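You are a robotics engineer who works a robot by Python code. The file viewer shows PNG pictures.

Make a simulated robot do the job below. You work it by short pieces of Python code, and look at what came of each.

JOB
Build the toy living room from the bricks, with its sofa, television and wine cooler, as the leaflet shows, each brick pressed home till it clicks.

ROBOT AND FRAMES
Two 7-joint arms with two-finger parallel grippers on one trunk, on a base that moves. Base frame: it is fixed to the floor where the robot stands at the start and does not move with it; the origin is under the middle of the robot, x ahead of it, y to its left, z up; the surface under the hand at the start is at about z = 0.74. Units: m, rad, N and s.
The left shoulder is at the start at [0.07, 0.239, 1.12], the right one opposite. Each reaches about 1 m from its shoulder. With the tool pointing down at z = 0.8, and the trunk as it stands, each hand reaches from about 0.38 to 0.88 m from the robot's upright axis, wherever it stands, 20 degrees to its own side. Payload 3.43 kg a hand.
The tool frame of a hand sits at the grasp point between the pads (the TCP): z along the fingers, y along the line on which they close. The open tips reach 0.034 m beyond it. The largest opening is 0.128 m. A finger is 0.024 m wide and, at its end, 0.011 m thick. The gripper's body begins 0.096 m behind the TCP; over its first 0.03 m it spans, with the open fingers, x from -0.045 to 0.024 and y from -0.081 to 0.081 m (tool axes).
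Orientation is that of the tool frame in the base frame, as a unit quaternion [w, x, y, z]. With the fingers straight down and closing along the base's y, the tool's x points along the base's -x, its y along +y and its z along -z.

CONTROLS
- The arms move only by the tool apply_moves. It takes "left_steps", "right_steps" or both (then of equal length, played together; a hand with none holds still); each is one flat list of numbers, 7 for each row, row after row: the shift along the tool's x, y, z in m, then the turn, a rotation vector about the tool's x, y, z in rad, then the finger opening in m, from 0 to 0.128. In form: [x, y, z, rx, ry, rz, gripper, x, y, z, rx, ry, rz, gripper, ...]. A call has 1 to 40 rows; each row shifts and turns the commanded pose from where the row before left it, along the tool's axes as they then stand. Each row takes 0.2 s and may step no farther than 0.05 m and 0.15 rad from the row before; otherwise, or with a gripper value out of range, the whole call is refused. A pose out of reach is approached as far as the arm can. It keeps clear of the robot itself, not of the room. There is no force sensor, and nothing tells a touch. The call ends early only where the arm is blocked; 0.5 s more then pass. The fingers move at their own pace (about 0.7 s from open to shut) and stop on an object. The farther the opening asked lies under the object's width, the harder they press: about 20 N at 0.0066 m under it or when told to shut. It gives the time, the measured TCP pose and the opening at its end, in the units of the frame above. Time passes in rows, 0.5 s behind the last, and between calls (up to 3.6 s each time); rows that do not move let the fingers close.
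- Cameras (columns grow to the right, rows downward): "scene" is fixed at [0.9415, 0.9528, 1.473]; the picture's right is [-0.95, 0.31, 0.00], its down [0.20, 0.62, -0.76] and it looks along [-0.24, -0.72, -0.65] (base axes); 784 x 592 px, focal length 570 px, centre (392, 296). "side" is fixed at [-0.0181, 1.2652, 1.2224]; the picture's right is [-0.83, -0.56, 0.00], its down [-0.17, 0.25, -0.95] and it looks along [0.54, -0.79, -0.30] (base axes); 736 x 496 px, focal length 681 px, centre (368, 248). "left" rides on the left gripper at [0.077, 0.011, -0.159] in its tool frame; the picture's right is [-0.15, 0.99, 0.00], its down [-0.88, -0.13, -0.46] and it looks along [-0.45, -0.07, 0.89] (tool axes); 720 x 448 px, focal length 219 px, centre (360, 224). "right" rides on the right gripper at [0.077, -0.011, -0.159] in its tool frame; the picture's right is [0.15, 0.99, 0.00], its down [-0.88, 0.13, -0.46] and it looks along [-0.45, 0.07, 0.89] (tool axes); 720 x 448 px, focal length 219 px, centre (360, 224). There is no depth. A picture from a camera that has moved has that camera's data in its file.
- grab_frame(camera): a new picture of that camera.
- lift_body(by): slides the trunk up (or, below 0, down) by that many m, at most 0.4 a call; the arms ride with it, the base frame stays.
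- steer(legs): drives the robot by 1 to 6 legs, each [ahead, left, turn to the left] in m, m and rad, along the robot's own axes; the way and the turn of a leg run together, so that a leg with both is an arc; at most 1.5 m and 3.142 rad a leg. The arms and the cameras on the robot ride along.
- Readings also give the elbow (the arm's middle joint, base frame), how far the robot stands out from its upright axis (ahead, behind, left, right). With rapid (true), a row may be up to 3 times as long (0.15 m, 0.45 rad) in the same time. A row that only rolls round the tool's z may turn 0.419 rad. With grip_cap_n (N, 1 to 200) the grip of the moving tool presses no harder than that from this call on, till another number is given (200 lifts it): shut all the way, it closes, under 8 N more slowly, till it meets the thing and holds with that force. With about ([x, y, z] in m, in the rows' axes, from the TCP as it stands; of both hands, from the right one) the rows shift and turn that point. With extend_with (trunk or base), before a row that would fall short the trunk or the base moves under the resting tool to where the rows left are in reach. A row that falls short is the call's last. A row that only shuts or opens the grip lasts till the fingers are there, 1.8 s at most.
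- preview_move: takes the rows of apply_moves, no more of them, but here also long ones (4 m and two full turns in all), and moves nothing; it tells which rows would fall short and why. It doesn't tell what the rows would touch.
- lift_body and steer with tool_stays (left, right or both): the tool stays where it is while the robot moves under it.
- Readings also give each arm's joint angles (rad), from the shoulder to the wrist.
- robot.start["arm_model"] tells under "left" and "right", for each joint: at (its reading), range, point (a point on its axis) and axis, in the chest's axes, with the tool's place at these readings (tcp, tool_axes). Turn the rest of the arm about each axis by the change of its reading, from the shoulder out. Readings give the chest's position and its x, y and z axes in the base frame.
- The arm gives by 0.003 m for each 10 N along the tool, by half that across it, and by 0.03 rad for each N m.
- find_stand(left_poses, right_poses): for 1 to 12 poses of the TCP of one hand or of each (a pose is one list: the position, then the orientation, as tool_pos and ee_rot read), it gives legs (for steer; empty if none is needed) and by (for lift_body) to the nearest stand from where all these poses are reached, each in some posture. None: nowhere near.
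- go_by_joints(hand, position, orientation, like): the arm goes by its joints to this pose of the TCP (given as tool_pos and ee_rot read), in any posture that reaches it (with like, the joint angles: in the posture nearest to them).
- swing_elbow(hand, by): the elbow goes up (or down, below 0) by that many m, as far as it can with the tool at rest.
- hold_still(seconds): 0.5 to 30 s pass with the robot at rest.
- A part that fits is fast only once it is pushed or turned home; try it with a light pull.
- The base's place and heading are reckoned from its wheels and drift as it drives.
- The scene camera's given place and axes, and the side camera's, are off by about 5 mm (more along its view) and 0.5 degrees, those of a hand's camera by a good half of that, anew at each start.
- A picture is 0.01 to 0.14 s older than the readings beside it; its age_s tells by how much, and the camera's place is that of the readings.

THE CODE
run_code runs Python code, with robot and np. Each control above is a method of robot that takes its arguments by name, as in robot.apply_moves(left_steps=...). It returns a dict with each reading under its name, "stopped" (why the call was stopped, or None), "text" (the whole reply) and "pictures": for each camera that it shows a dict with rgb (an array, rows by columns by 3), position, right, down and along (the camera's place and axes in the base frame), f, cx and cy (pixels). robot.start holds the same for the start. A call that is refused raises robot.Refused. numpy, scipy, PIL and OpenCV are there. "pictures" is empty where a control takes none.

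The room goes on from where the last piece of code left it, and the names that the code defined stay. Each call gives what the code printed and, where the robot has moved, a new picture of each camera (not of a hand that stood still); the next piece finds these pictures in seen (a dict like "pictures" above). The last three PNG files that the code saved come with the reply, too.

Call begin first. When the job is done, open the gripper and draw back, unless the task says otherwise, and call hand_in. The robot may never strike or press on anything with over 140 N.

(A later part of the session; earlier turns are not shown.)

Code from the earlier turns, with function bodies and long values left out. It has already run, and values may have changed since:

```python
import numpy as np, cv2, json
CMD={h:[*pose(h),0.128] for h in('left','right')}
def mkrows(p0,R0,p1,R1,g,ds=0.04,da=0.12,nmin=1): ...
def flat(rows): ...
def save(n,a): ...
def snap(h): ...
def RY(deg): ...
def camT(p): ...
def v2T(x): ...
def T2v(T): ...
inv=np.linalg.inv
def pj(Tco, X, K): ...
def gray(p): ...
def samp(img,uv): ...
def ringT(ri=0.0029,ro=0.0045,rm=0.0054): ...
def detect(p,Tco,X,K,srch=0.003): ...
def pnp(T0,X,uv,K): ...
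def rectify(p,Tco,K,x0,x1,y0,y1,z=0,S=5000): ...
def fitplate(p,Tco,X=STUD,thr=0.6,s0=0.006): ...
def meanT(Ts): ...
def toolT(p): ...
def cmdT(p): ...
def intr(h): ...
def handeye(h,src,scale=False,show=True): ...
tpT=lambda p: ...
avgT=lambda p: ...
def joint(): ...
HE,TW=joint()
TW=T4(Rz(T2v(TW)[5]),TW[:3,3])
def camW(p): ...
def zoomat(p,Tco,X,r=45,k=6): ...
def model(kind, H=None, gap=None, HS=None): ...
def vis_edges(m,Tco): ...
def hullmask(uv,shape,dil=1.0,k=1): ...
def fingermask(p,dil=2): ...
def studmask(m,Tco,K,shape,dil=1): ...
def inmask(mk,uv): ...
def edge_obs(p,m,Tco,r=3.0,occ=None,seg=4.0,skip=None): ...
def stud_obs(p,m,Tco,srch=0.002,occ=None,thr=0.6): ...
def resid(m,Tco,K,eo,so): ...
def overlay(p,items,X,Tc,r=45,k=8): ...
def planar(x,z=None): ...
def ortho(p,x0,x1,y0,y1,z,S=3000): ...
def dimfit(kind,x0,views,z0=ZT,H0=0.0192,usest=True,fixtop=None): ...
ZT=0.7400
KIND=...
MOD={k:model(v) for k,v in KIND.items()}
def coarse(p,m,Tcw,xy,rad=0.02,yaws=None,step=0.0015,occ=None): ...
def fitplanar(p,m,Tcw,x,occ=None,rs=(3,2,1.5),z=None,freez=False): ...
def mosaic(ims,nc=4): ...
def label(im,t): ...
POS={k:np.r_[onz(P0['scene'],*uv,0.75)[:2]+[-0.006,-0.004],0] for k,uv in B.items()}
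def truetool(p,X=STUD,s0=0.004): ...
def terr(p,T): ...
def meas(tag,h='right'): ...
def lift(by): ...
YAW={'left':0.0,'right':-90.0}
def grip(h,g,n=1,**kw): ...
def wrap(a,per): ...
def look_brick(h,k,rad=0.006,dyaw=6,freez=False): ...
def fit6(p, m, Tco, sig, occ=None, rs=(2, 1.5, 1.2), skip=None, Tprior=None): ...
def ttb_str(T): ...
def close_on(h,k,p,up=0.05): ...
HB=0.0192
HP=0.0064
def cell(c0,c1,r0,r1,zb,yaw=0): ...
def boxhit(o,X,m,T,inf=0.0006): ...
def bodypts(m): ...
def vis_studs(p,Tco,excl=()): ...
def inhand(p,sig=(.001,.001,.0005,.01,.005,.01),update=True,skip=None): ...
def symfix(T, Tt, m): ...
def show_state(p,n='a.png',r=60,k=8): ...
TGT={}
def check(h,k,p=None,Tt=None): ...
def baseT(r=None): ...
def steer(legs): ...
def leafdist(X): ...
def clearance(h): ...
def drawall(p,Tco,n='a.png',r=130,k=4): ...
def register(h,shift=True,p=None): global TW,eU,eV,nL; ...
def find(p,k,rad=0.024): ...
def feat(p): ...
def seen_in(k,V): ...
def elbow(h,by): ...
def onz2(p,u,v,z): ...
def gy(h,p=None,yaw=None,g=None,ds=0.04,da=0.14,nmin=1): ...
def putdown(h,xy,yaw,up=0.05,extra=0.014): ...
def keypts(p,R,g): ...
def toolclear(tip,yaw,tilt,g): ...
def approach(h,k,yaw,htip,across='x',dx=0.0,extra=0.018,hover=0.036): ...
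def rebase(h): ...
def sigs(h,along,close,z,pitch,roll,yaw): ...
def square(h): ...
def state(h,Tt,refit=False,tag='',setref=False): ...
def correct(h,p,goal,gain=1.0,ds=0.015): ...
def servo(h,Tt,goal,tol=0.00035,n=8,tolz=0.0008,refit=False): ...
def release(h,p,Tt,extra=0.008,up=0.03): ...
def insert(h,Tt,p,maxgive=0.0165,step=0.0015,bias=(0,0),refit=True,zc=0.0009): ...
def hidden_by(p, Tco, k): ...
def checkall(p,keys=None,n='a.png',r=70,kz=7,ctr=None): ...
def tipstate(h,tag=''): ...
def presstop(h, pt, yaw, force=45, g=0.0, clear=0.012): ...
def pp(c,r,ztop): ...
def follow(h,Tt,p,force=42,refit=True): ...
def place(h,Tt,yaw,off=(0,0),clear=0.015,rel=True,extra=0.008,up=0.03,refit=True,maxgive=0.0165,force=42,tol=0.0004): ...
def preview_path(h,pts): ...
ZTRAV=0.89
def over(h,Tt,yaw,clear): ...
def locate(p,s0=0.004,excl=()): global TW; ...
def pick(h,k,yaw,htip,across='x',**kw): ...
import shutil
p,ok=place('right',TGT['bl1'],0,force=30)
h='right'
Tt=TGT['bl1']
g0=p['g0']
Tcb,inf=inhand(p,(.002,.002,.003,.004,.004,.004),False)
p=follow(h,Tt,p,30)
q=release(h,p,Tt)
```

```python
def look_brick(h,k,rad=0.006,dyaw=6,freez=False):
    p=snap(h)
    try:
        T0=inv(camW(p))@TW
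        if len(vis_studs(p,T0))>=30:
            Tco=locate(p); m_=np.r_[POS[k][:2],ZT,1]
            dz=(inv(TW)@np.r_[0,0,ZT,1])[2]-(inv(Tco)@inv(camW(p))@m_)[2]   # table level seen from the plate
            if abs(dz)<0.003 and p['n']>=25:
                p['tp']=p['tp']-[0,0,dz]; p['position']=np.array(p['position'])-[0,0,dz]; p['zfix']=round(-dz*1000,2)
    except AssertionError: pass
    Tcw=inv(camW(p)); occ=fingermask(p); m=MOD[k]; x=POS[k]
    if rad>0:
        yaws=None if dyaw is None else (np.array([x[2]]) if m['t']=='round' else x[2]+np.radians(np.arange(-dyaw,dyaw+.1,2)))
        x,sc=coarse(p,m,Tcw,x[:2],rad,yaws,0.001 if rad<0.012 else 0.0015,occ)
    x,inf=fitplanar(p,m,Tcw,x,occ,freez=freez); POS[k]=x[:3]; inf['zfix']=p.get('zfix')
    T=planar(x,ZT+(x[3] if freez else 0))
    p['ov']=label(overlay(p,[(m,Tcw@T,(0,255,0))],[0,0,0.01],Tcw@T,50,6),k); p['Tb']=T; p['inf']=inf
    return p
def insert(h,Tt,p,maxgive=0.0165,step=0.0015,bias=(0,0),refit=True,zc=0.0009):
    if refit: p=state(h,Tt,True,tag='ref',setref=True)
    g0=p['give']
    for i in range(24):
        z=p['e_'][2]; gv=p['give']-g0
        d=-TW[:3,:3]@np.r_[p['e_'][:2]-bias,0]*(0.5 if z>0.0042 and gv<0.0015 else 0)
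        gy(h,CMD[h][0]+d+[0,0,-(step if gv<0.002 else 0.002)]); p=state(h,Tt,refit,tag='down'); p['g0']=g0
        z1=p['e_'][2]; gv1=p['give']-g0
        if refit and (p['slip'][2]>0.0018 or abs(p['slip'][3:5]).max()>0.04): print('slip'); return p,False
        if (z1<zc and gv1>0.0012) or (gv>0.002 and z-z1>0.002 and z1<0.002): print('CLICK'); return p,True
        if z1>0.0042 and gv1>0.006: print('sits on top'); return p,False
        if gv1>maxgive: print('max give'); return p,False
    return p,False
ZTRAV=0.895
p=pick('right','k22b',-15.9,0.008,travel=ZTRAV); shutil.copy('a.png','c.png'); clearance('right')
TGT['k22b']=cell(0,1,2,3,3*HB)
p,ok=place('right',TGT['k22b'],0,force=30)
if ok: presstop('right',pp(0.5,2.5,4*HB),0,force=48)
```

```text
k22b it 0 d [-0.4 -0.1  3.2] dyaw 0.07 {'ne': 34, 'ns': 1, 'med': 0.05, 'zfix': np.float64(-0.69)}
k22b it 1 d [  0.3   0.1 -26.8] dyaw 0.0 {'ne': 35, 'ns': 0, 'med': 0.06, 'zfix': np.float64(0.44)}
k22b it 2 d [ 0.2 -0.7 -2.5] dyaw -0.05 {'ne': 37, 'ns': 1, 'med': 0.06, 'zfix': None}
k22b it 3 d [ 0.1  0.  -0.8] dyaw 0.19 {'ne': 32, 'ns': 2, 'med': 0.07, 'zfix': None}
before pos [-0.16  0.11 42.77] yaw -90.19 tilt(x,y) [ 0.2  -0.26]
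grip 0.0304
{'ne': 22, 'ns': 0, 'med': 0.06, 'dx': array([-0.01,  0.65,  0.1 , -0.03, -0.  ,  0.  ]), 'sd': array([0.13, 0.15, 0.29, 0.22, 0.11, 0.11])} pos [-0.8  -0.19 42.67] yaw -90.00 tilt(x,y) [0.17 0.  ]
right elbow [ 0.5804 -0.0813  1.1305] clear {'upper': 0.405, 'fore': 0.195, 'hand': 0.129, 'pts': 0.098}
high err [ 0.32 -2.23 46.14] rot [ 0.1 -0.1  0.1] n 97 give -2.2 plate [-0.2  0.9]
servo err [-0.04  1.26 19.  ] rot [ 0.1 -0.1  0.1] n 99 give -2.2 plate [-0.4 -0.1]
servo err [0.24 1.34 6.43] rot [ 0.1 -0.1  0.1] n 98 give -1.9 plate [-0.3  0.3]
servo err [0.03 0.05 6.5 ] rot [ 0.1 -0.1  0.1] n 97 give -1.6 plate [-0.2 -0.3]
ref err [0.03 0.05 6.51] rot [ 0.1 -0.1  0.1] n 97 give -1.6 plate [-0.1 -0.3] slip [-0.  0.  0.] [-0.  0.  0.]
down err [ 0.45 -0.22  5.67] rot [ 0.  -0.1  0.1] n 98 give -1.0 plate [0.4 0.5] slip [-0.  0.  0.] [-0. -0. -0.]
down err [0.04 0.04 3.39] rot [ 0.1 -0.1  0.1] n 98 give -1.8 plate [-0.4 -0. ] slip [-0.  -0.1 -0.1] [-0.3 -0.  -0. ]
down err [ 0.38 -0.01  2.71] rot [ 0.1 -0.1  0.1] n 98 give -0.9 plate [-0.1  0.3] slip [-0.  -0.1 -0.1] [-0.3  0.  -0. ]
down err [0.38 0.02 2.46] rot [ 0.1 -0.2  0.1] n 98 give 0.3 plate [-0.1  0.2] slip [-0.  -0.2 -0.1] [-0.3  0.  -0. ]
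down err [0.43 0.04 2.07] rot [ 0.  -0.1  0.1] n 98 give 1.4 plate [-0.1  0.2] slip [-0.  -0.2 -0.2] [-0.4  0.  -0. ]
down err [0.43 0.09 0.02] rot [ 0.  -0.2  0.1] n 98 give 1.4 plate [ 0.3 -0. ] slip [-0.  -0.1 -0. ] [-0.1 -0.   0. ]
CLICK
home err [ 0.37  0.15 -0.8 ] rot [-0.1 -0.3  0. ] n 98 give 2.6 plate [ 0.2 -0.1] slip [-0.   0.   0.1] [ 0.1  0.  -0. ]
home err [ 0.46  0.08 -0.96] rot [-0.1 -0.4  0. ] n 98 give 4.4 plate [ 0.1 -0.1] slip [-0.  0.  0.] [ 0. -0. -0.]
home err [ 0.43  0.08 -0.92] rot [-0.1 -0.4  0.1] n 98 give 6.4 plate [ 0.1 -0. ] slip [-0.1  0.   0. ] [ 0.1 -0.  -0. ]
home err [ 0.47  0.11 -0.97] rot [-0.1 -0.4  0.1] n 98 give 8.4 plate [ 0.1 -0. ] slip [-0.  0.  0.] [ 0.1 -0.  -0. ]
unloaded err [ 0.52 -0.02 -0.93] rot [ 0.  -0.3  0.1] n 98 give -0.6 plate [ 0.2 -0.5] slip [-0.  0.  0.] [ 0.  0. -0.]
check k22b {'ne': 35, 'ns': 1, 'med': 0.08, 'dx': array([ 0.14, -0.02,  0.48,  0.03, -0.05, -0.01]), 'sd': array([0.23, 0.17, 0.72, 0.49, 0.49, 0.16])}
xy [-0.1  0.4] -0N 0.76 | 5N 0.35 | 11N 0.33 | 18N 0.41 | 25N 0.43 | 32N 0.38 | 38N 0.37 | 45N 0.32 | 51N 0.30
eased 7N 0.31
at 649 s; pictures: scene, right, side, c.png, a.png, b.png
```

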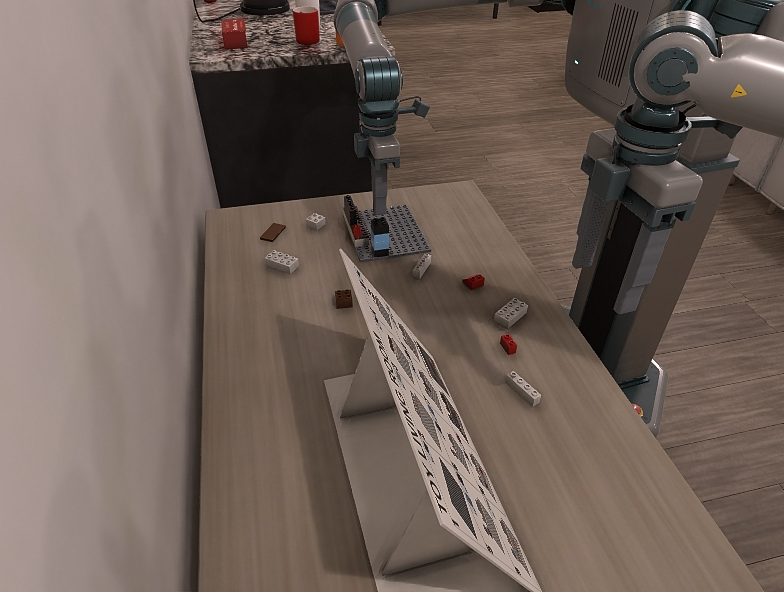

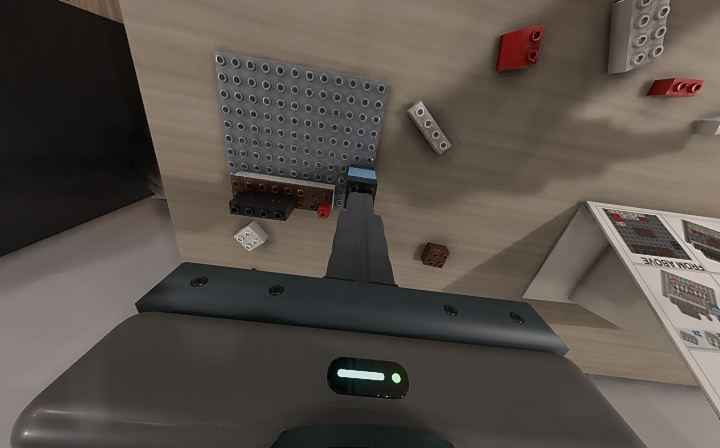

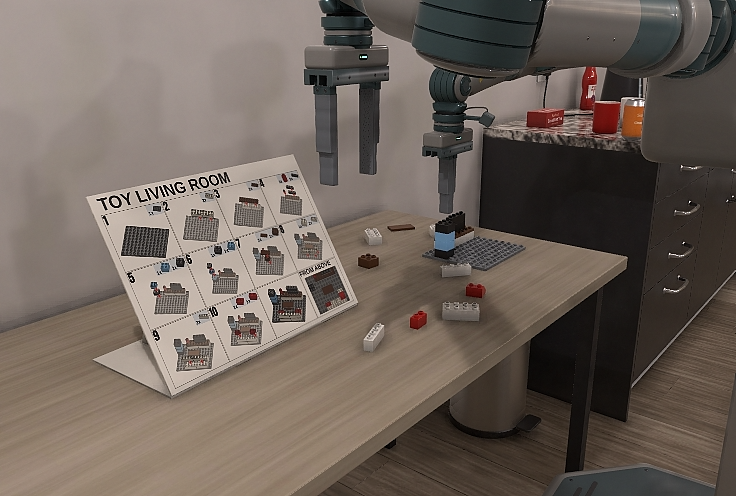

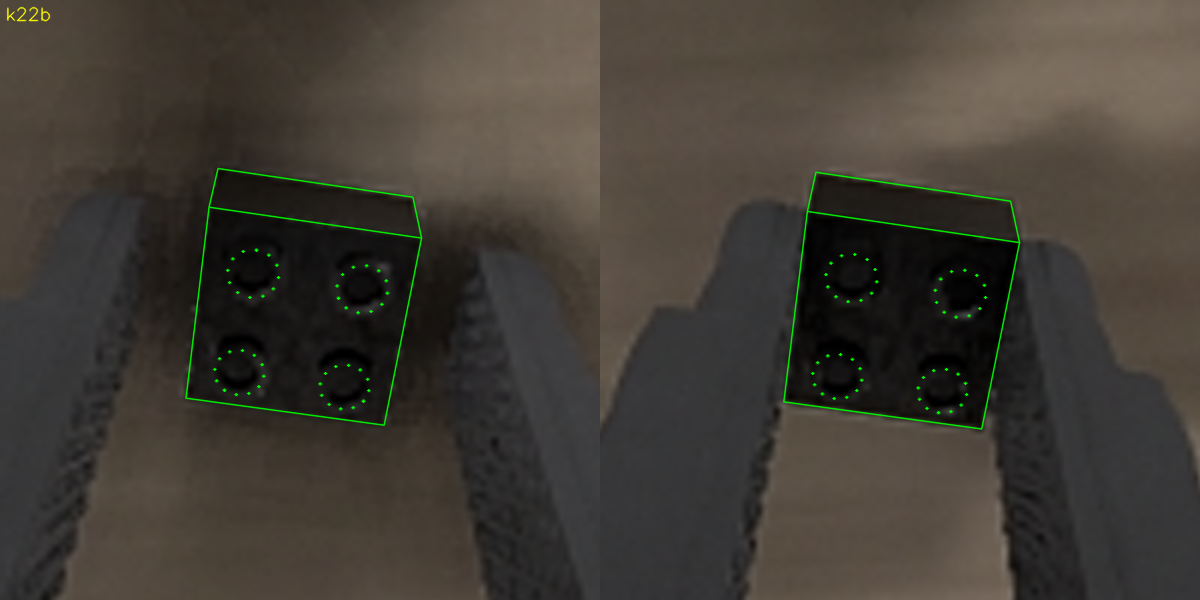

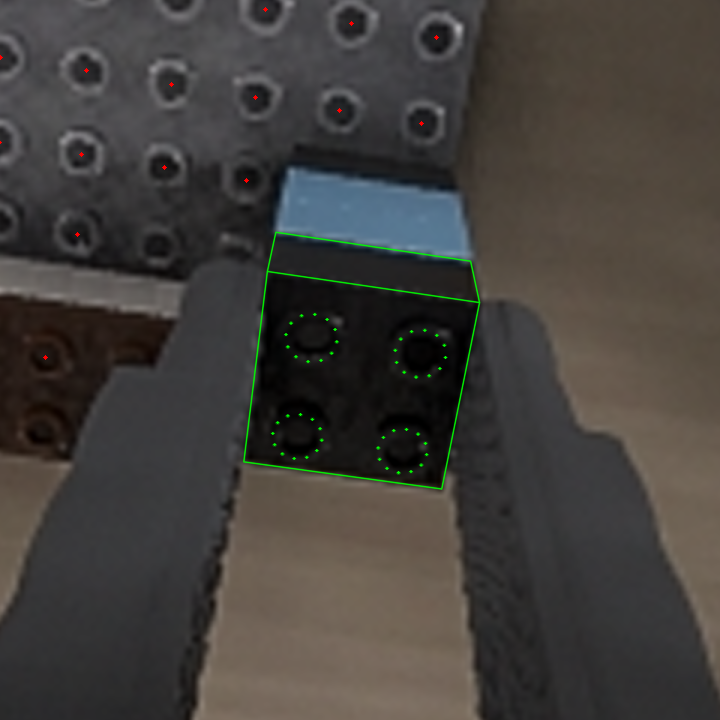

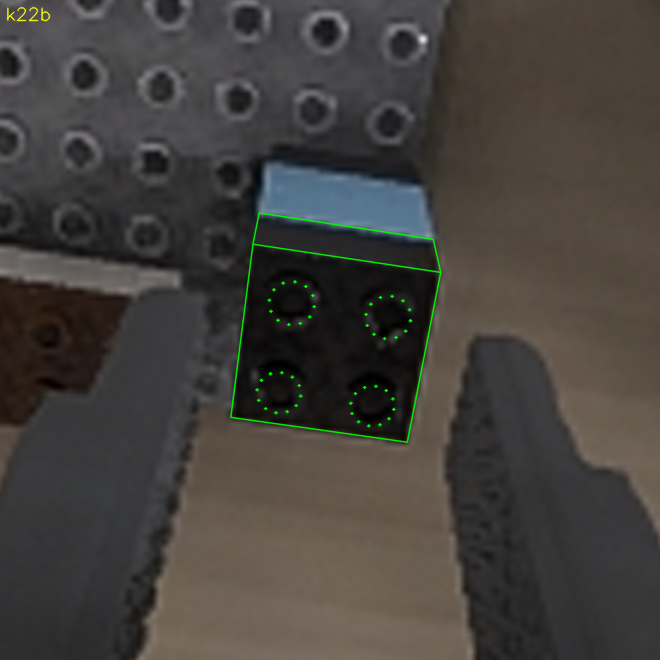

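```python
p=pick('right','br22',-8.7,0.008,travel=ZTRAV); shutil.copy('a.png','c.png'); clearance('right')
TGT['br22']=cell(5,6,4,5,0)
p,ok=place('right',TGT['br22'],0,force=30)
if ok: presstop('right',pp(5.5,4.5,HB),0,force=48)
print(POS['tile'][:2],np.degrees(POS['tile'][2]))
```

```text
br22 it 0 d [2.9 0.8 1.9] dyaw -0.07 {'ne': 34, 'ns': 4, 'med': 0.11, 'zfix': None}
br22 it 1 d [ -1.2  -0.4 -25.1] dyaw 0.17 {'ne': 35, 'ns': 4, 'med': 0.11, 'zfix': None}
br22 it 2 d [ 0.6  0.1 -2.2] dyaw -0.07 {'ne': 36, 'ns': 4, 'med': 0.11, 'zfix': None}
br22 it 3 d [-0.2  0.3 -0.5] dyaw -0.22 {'ne': 35, 'ns': 4, 'med': 0.08, 'zfix': None}
before pos [ 0.24  0.31 42.54] yaw -89.78 tilt(x,y) [-0.07 -0.42]
grip 0.0304
{'ne': 22, 'ns': 2, 'med': 0.11, 'dx': array([-0.01,  0.3 , -0.05, -0.01, -0.  ,  0.  ]), 'sd': array([0.12, 0.15, 0.29, 0.22, 0.11, 0.11])} pos [-0.06 -0.19 42.58] yaw -90.00 tilt(x,y) [-0.08  0.  ]
right elbow [ 0.5994 -0.1636  1.1442] clear {'upper': 0.471, 'fore': 0.144, 'hand': 0.131, 'pts': 0.102}
high err [  0.66  -1.32 103.75] rot [ 0.1 -0.  -0.2] n 76 give -2.2 plate [0.4 0.3]
servo err [-0.82  0.64 19.62] rot [ 0.1 -0.2 -0.2] n 68 give -1.6 plate [-0.5 -0.8]
servo err [0.58 0.35 7.09] rot [ 0.2 -0.2 -0.2] n 72 give -0.7 plate [ 0.4 -0.3]
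servo err [-0.33  0.48  5.34] rot [ 0.2 -0.3 -0.2] n 66 give -1.6 plate [0.2 0.4]
servo err [-0.23 -0.38  5.51] rot [ 0.2 -0.2 -0.2] n 68 give -2.3 plate [ 0.4 -0.2]
ref err [-0.23 -0.38  5.52] rot [ 0.2 -0.2 -0.2] n 68 give -2.3 plate [ 0.3 -0.1] slip [ 0. -0.  0.] [ 0. -0.  0.]
down err [ 0.24 -0.22  3.92] rot [ 0.1 -0.3 -0.2] n 68 give -2.4 plate [0.4 0.3] slip [-0.  0. -0.] [ 0. -0.  0.]
down err [ 0.27 -0.22  3.41] rot [ 0.2 -0.2 -0.2] n 68 give -1.4 plate [0.6 0.2] slip [ 0. -0.  0.] [ 0. -0.  0.]
down err [ 0.27 -0.22  3.33] rot [ 0.2 -0.2 -0.2] n 69 give 0.0 plate [ 0.7 -0.1] slip [-0.  0.  0.] [ 0. -0.  0.]
down err [ 0.27 -0.21  3.18] rot [ 0.2 -0.2 -0.2] n 68 give 1.9 plate [ 0.6 -0. ] slip [-0.  0.  0.] [ 0. -0.  0.]
down err [ 0.26 -0.2   2.81] rot [ 0.1 -0.2 -0.2] n 68 give 3.5 plate [0.  0.4] slip [ 0.   0.  -0.1] [0. 0. 0.]
down err [ 0.27 -0.18  0.08] rot [ 0.  -0.3 -0.2] n 66 give 2.8 plate [ 0. -0.] slip [-0.  -0.   0.1] [ 0.1 -0.   0. ]
CLICK
home err [ 0.27 -0.17  0.07] rot [ 0.  -0.2 -0.2] n 66 give 4.8 plate [0.3 0.2] slip [-0. -0. -0.] [ 0.2 -0.  -0. ]
home err [ 0.27 -0.15  0.02] rot [ 0.  -0.2 -0.2] n 66 give 6.7 plate [0.2 0.2] slip [-0.  -0.   0.1] [ 0.2 -0.   0. ]
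unloaded err [ 0.29 -0.17  0.02] rot [ 0.  -0.2 -0.2] n 66 give -1.3 plate [0.2 0.1] slip [ 0.  -0.   0.2] [0.1 0.  0. ]
check br22 {'ne': 32, 'ns': 4, 'med': 0.11, 'dx': array([ 0.05, -0.06,  0.24,  0.01, -0.13,  0.01]), 'sd': array([0.26, 0.18, 0.8 , 0.45, 0.49, 0.16])}
xy [ 0.3 -0.4] -1N 0.11 | 6N 0.11 | 12N 0.09 | 19N 0.07 | 26N 0.06 | 32N 0.04 | 39N 0.02 | 46N 0.03
eased 7N 0.10
[ 0.8568 -0.1535] 143.27349831980175
at 682 s; pictures: scene, right, side, c.png, a.png, b.png
```

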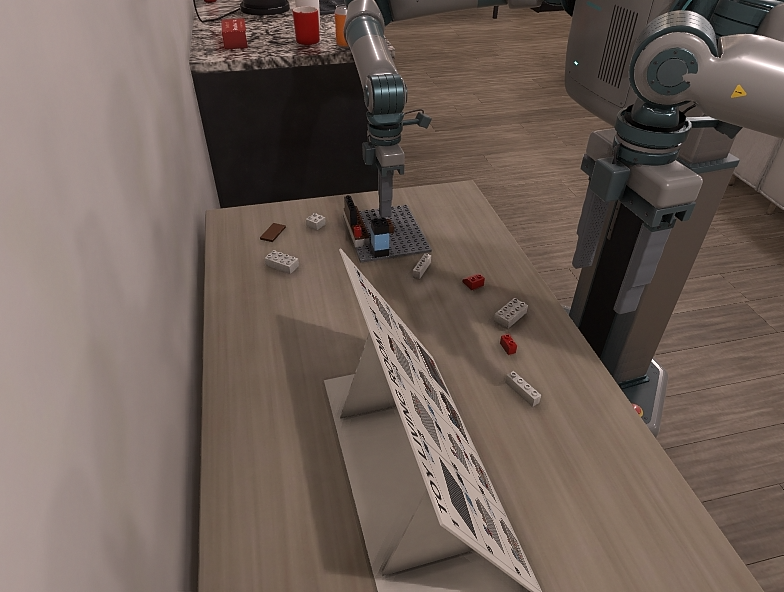

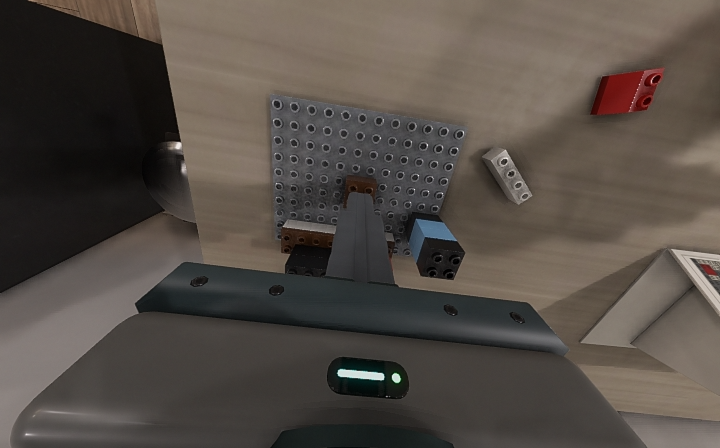

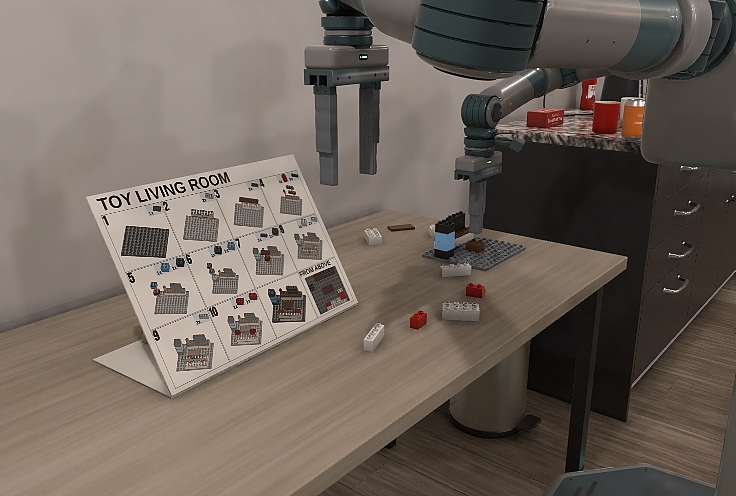

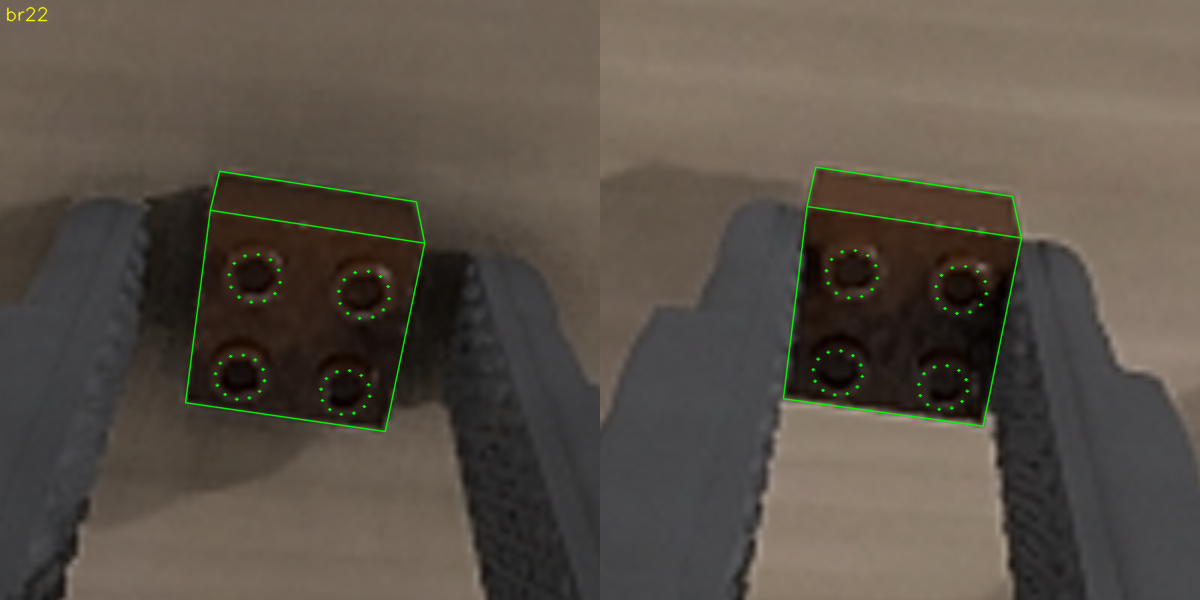

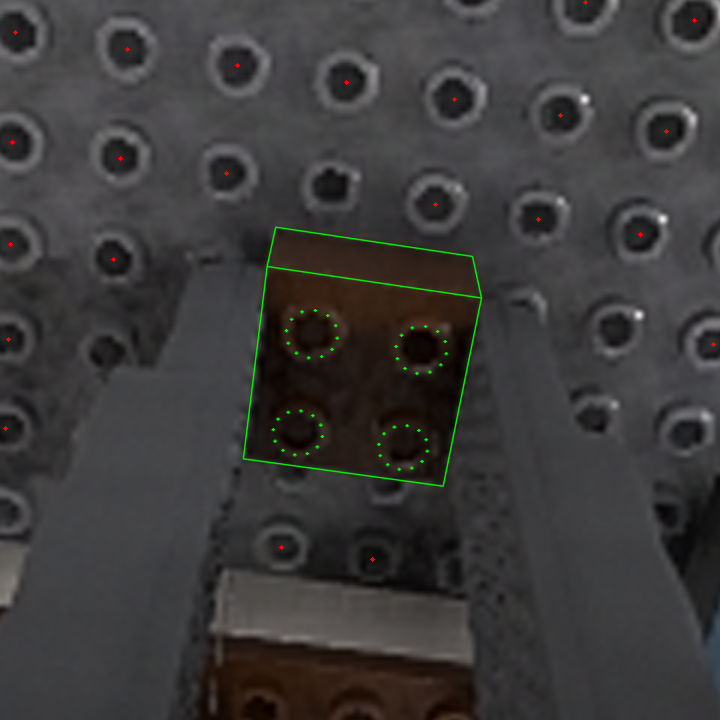

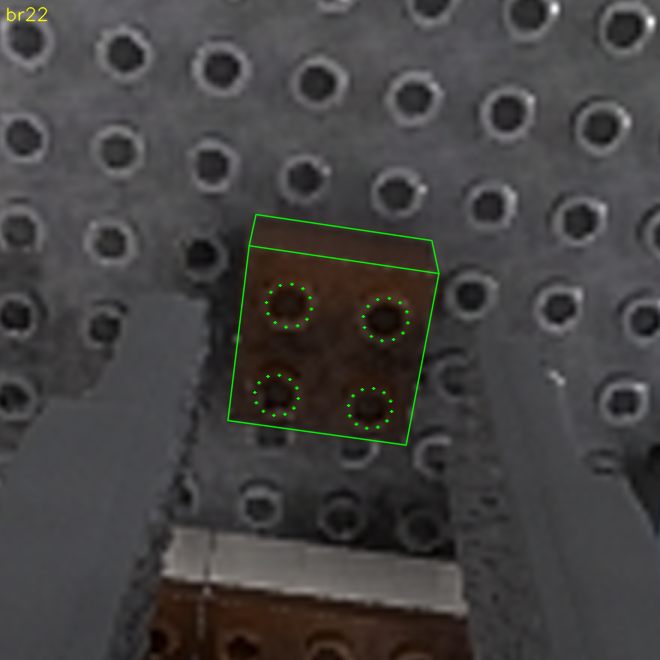

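```python
MOD['tile']=model(KIND['tile'],H=0.0061,gap=0.00045)
gy('right',np.r_[CMD['right'][0][:2],ZTRAV])
p0,R0,g=CMD['right']; a=np.array([0.857,-0.1535,ZTRAV]); rows=mkrows(p0,R0,a,RY(-126.7),g,.1,.3)+mkrows(a,RY(-126.7),np.r_[a[:2],0.77],RY(-126.7),g,.1,.3)
t=robot.preview_move(right_steps=flat(rows))['text']; print(t)
if t.startswith('every row'): p=pick('right','tile',-126.7,0.0007,travel=ZTRAV,hover=0.025)
```

```text
every row is in reach
tile it 0 d [1.3 0.3 2.2] dyaw -0.07 {'ne': 49, 'ns': 0, 'med': 0.1, 'zfix': None}
tile it 1 d [  0.1   0.9 -22.8] dyaw 0.0 {'ne': 50, 'ns': 0, 'med': 0.13, 'zfix': None}
tile it 2 d [-1.5 -1.  -2.3] dyaw -0.09 {'ne': 51, 'ns': 0, 'med': 0.18, 'zfix': None}
tile it 3 d [-0.3 -0.8 -0.9] dyaw -0.22 {'ne': 54, 'ns': 0, 'med': 0.11, 'zfix': None}
tile it 4 d [0.3 0.2 0.4] dyaw -0.17 {'ne': 53, 'ns': 0, 'med': 0.08, 'zfix': None}
before pos [ 0.34  0.07 34.28] yaw -89.83 tilt(x,y) [-0.05  0.14]
grip 0.0309
{'ne': 34, 'ns': 0, 'med': 0.07, 'dx': array([-0.1 ,  0.07, -0.02, -0.01, -0.01, -0.01]), 'sd': array([0.09, 0.13, 0.26, 0.21, 0.11, 0.1 ])} pos [ 0.27 -0.1  34.3 ] yaw -89.99 tilt(x,y) [-0.06  0.01]
at 695 s; pictures: scene, right, side, a.png
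```

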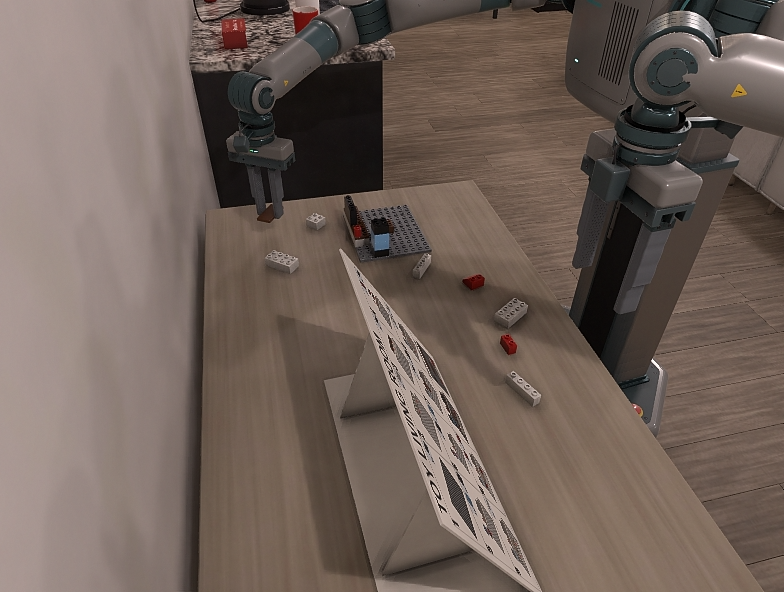

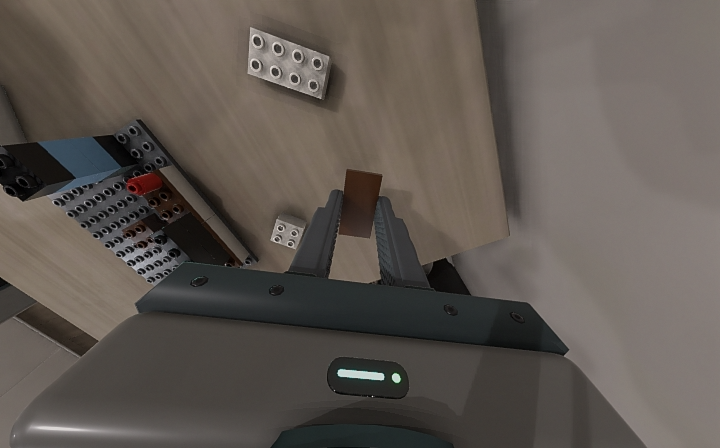

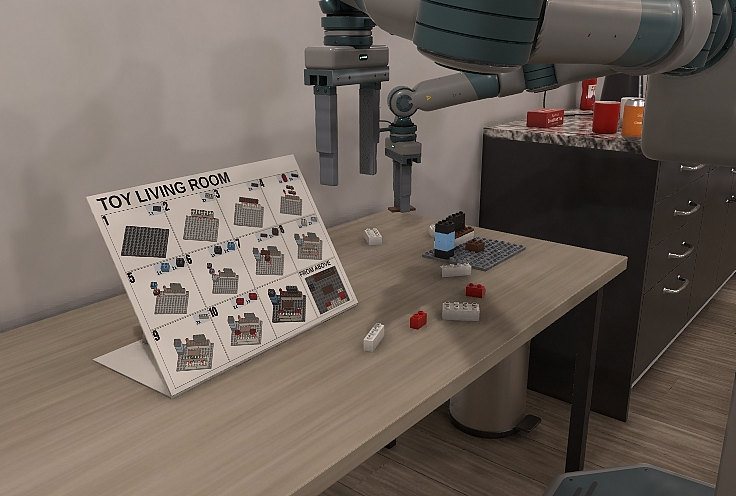

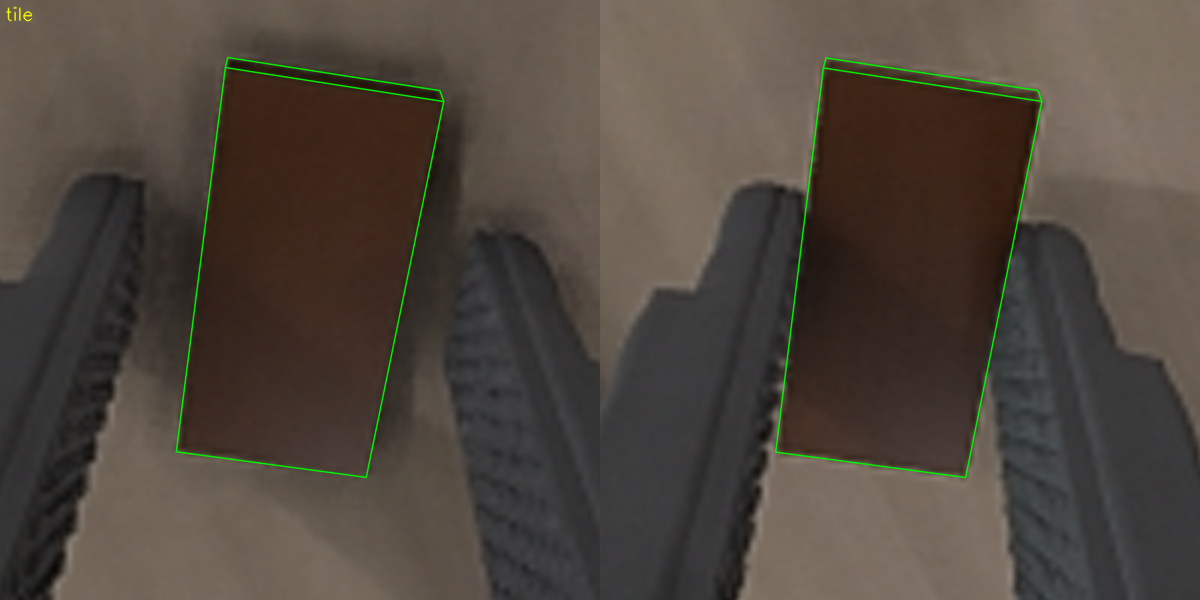

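```python
TGT['tile']=cell(4,7,4,5,HB)
p,ok=place('right',TGT['tile'],-90,force=26)
if ok: presstop('right',pp(5.5,4.5,HB+HP-0.0045),-90,force=48)
```

```text
high err [ 0.41 -1.63 93.94] rot [-0.1 -0.2  0. ] n 53 give -1.1 plate [-0.3  0.3]
servo err [ 0.34  1.26 17.89] rot [ 0.1  0.1 -0.1] n 50 give -2.2 plate [-0.4  0.6]
servo err [-0.43  0.51  6.22] rot [-0.   0.1 -0. ] n 50 give -2.2 plate [-0.6 -0. ]
servo err [-0.27  0.44  6.11] rot [-0.   0.1 -0. ] n 50 give -2.3 plate [-0.6 -0. ]
servo err [ 1.32 -0.93  5.65] rot [-0.1  0.1 -0.1] n 49 give -2.9 plate [-0.9  0.3]
servo err [ 0.   -0.05  6.77] rot [ 0.   0.2 -0.1] n 47 give -2.3 plate [-0.1 -0. ]
ref err [-0.   -0.05  6.77] rot [ 0.   0.2 -0.1] n 47 give -2.3 plate [-0.1 -0. ] slip [ 0. -0.  0.] [-0. -0.  0.]
down err [-0.22 -0.03  6.75] rot [ 0.   0.1 -0.1] n 48 give -0.8 plate [-0.1 -0. ] slip [-0.1 -0.   0.1] [-0. -0. -0.]
down err [ 0.12 -0.24  3.57] rot [ 0.   0.2 -0. ] n 51 give -2.5 plate [0.4 0.6] slip [-0.1 -0.  -0.2] [-0.1  0.  -0. ]
down err [ 0.15 -0.28  3.44] rot [ 0.   0.2 -0. ] n 51 give -1.1 plate [0.3 0.6] slip [-0.1 -0.  -0.1] [-0.1  0.  -0. ]
down err [ 0.11 -0.25  2.99] rot [-0.   0.1 -0. ] n 48 give -0.1 plate [-0.6  1. ] slip [-0.  -0.  -0.1] [-0.1 -0.  -0. ]
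down err [ 0.15 -0.27  2.64] rot [-0.  0.  0.] n 48 give 1.6 plate [-0.5  0.9] slip [-0.1 -0.  -0.2] [-0.1 -0.  -0. ]
down err [ 0.19 -0.25  0.64] rot [0.  0.1 0. ] n 49 give 1.6 plate [-0.6  0.1] slip [-0.1  0.  -0.1] [-0.1 -0.   0. ]
CLICK
home err [ 0.19 -0.26 -0.32] rot [-0.   0.1  0. ] n 49 give 2.6 plate [ 0.  -0.3] slip [-0.1  0.1 -0.1] [-0.1 -0.   0. ]
home err [ 0.19 -0.25 -0.35] rot [-0.   0.1  0. ] n 50 give 4.6 plate [ 0.  -0.3] slip [-0.   0.1 -0.1] [-0.1  0.   0. ]
home err [ 0.18 -0.24 -0.34] rot [-0.   0.1  0. ] n 51 give 6.6 plate [ 0.  -0.2] slip [-0.   0.1 -0.2] [-0.1  0.   0. ]
unloaded err [ 0.19 -0.25 -0.32] rot [-0.   0.1  0. ] n 50 give -1.3 plate [ 0.2 -0.1] slip [-0.1  0.1 -0.1] [-0.1 -0.   0. ]
check tile {'ne': 49, 'ns': 0, 'med': 0.08, 'dx': array([ 0.24, -0.13, -0.24,  0.13,  0.1 ,  0.  ]), 'sd': array([0.15, 0.25, 0.76, 0.51, 0.56, 0.16])}
xy [ 0.2 -0.4] -0N 1.28 | 4N 0.44 | 10N 0.32 | 17N 0.28 | 23N 0.21 | 30N 0.25 | 36N 0.11 | 42N 0.04 | 49N -0.03
eased 8N 0.28
at 718 s; pictures: scene, right, side, a.png, b.png
```

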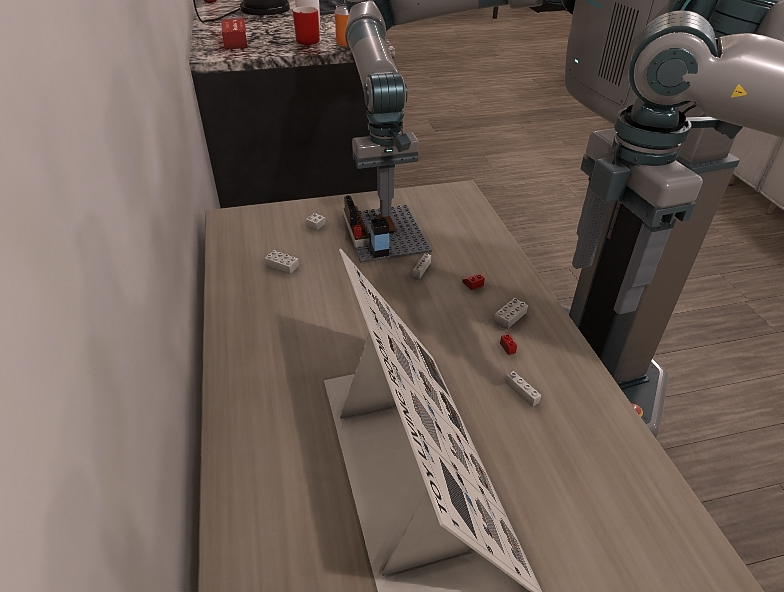

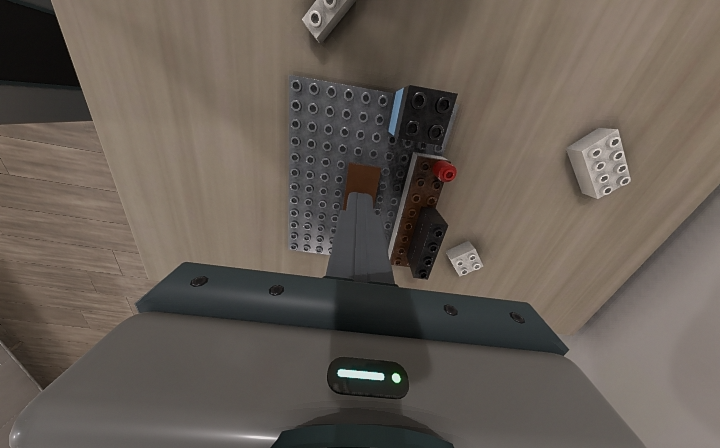

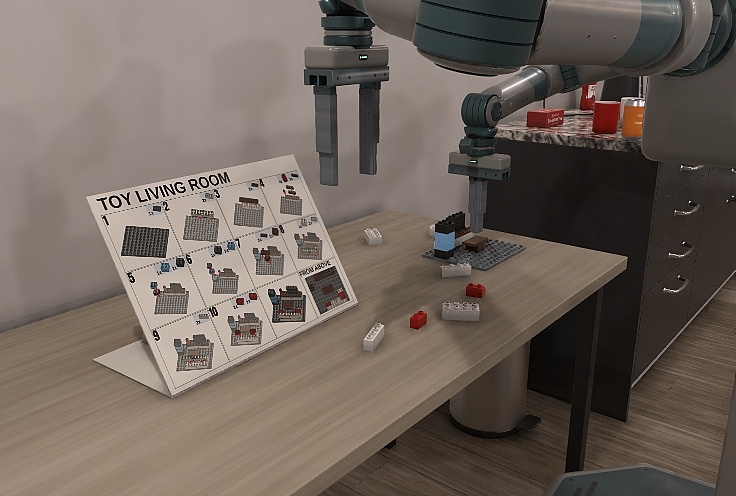

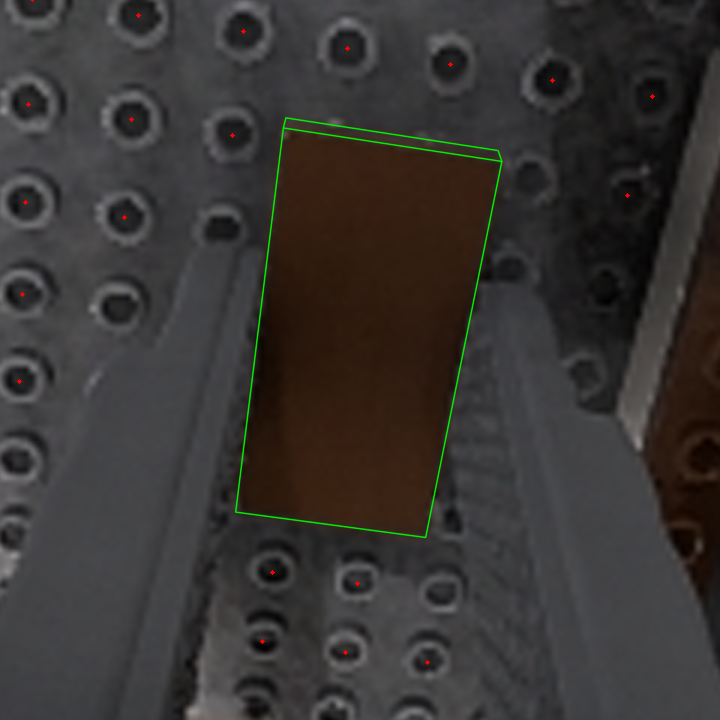

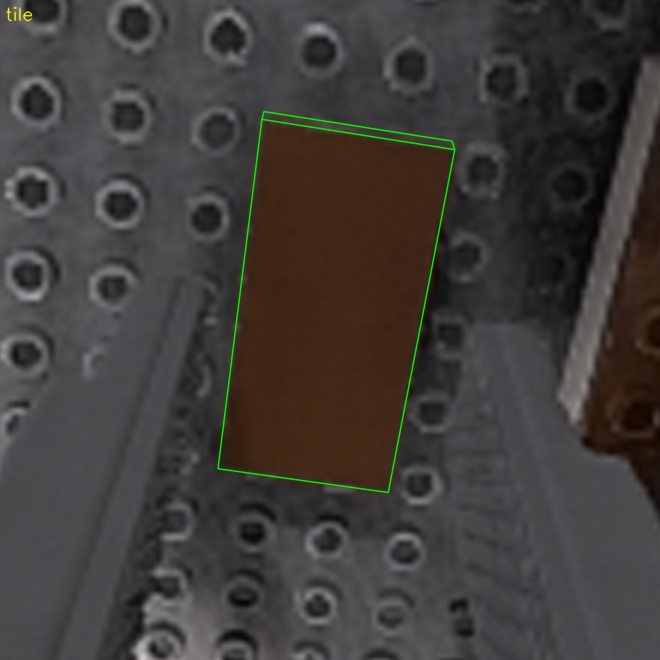

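```python
def reach_ok(h,xy,yaw,z=0.775):
    p0,R0,g=CMD[h]; a0=np.r_[p0[:2],max(p0[2],ZTRAV)]; a=np.r_[xy,a0[2]]; rows=mkrows(p0,R0,a0,R0,g,.1,.3)
    ym=(YAW[h]+yaw)/2; am=(a0+a)/2
    rows+=mkrows(a0,R0,am,RY(ym),g,.1,.3)+mkrows(am,RY(ym),a,RY(yaw),g,.1,.3)+mkrows(a,RY(yaw),np.r_[xy,z],RY(yaw),g,.1,.3)
    t=robot.preview_move(**{h+'_steps':flat(rows)})['text']; print(t); return t.startswith('every row')
print(POS['w24b'][:2],np.degrees(POS['w24b'][2]))
assert reach_ok('right',POS['w24b'][:2],-45)
p=pick('right','w24b',-45,0.009,travel=ZTRAV); shutil.copy('a.png','c.png')
TGT['w24b']=cell(7,10,8,9,0)
p,ok=place('right',TGT['w24b'],-90,force=30)
if ok: presstop('right',pp(8.5,8.5,HB),-90,force=60)
```

```text
[ 0.8562 -0.0273] 45.00796166247361
every row is in reach
w24b it 0 d [1.3 0.3 3.3] dyaw -0.23 {'ne': 48, 'ns': 8, 'med': 0.1, 'zfix': None}
w24b it 1 d [  0.2  -0.6 -25.2] dyaw -0.23 {'ne': 49, 'ns': 8, 'med': 0.11, 'zfix': None}
w24b it 2 d [-0.3  0.9 -3.5] dyaw -0.29 {'ne': 55, 'ns': 8, 'med': 0.1, 'zfix': None}
w24b it 3 d [ 0.5 -0.5 -0.4] dyaw 0.27 {'ne': 55, 'ns': 8, 'med': 0.12, 'zfix': None}
before pos [-0.69  0.05 43.36] yaw 89.73 tilt(x,y) [-0.03 -0.46]
grip 0.0306
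{'ne': 33, 'ns': 8, 'med': 0.13, 'dx': array([ 0.  , -0.33,  0.1 ,  0.04, -0.  ,  0.02]), 'sd': array([0.07, 0.13, 0.25, 0.21, 0.11, 0.09])} pos [-1.02 -0.2  43.26] yaw 89.98 tilt(x,y) [-0.07 -0.  ]
high err [  2.24   0.5  102.56] rot [ 0.2 -0.1  0.2] n 71 give -2.8 plate [-0.4  0.6]
servo err [-1.31 -0.61 17.98] rot [-0.  -0.1  0.1] n 69 give -3.8 plate [-1.1  1.1]
servo err [-0.3  -1.24  7.17] rot [ 0.  -0.1  0.2] n 69 give -2.8 plate [-0.7 -0.4]
servo err [ 0.35 -0.72  5.92] rot [-0.  -0.1  0.2] n 68 give -3.1 plate [-1.  -0.3]
servo err [0.27 0.29 6.26] rot [ 0.  -0.1  0.2] n 67 give -3.0 plate [-0.1  0.6]
ref err [0.27 0.29 6.26] rot [ 0.  -0.1  0.2] n 67 give -3.0 plate [-0.1  0.5] slip [0. 0. 0.] [-0. -0. -0.]
down err [ 0.33 -0.07  5.06] rot [ 0.  -0.1  0.1] n 67 give -2.7 plate [0.3 0.4] slip [-0.  0.  0.] [ 0. -0. -0.]
down err [-0.22  0.1   5.29] rot [-0.  -0.1  0.2] n 67 give -1.0 plate [0.5 0.4] slip [0. 0. 0.] [-0. -0.  0.]
down err [-0.64  0.23  3.66] rot [0.  0.  0.2] n 64 give -0.6 plate [0.  0.8] slip [-0.   0.   0.1] [-0. -0.  0.]
down err [-0.63  0.22  3.58] rot [ 0.1 -0.   0.2] n 64 give 1.3 plate [0.  0.7] slip [0. 0. 0.] [-0. -0.  0.]
down err [-0.61  0.23  3.54] rot [ 0.1 -0.   0.2] n 65 give 3.2 plate [0.  0.6] slip [0. 0. 0.] [-0. -0.  0.]
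down err [-0.59  0.22  3.57] rot [ 0.1 -0.   0.2] n 65 give 5.3 plate [0.  0.5] slip [-0.  0.  0.] [-0. -0.  0.]
down err [-0.59  0.22  3.51] rot [ 0.1 -0.   0.2] n 65 give 7.2 plate [0.  0.4] slip [-0. -0.  0.] [-0. -0. -0.]
down err [-0.58  0.19  3.52] rot [-0.   0.   0.3] n 67 give 9.2 plate [-0.2 -0. ] slip [-0.   0.   0.2] [0. 0. 0.]
down err [-0.52  0.49  0.94] rot [-0.1 -0.1  0.3] n 67 give 8.6 plate [ 0.  -1.2] slip [-0.1 -0.2  3. ] [ 0.1  0.  -0. ]
slip
at 741 s; pictures: scene, right, side, c.png, a.png
```

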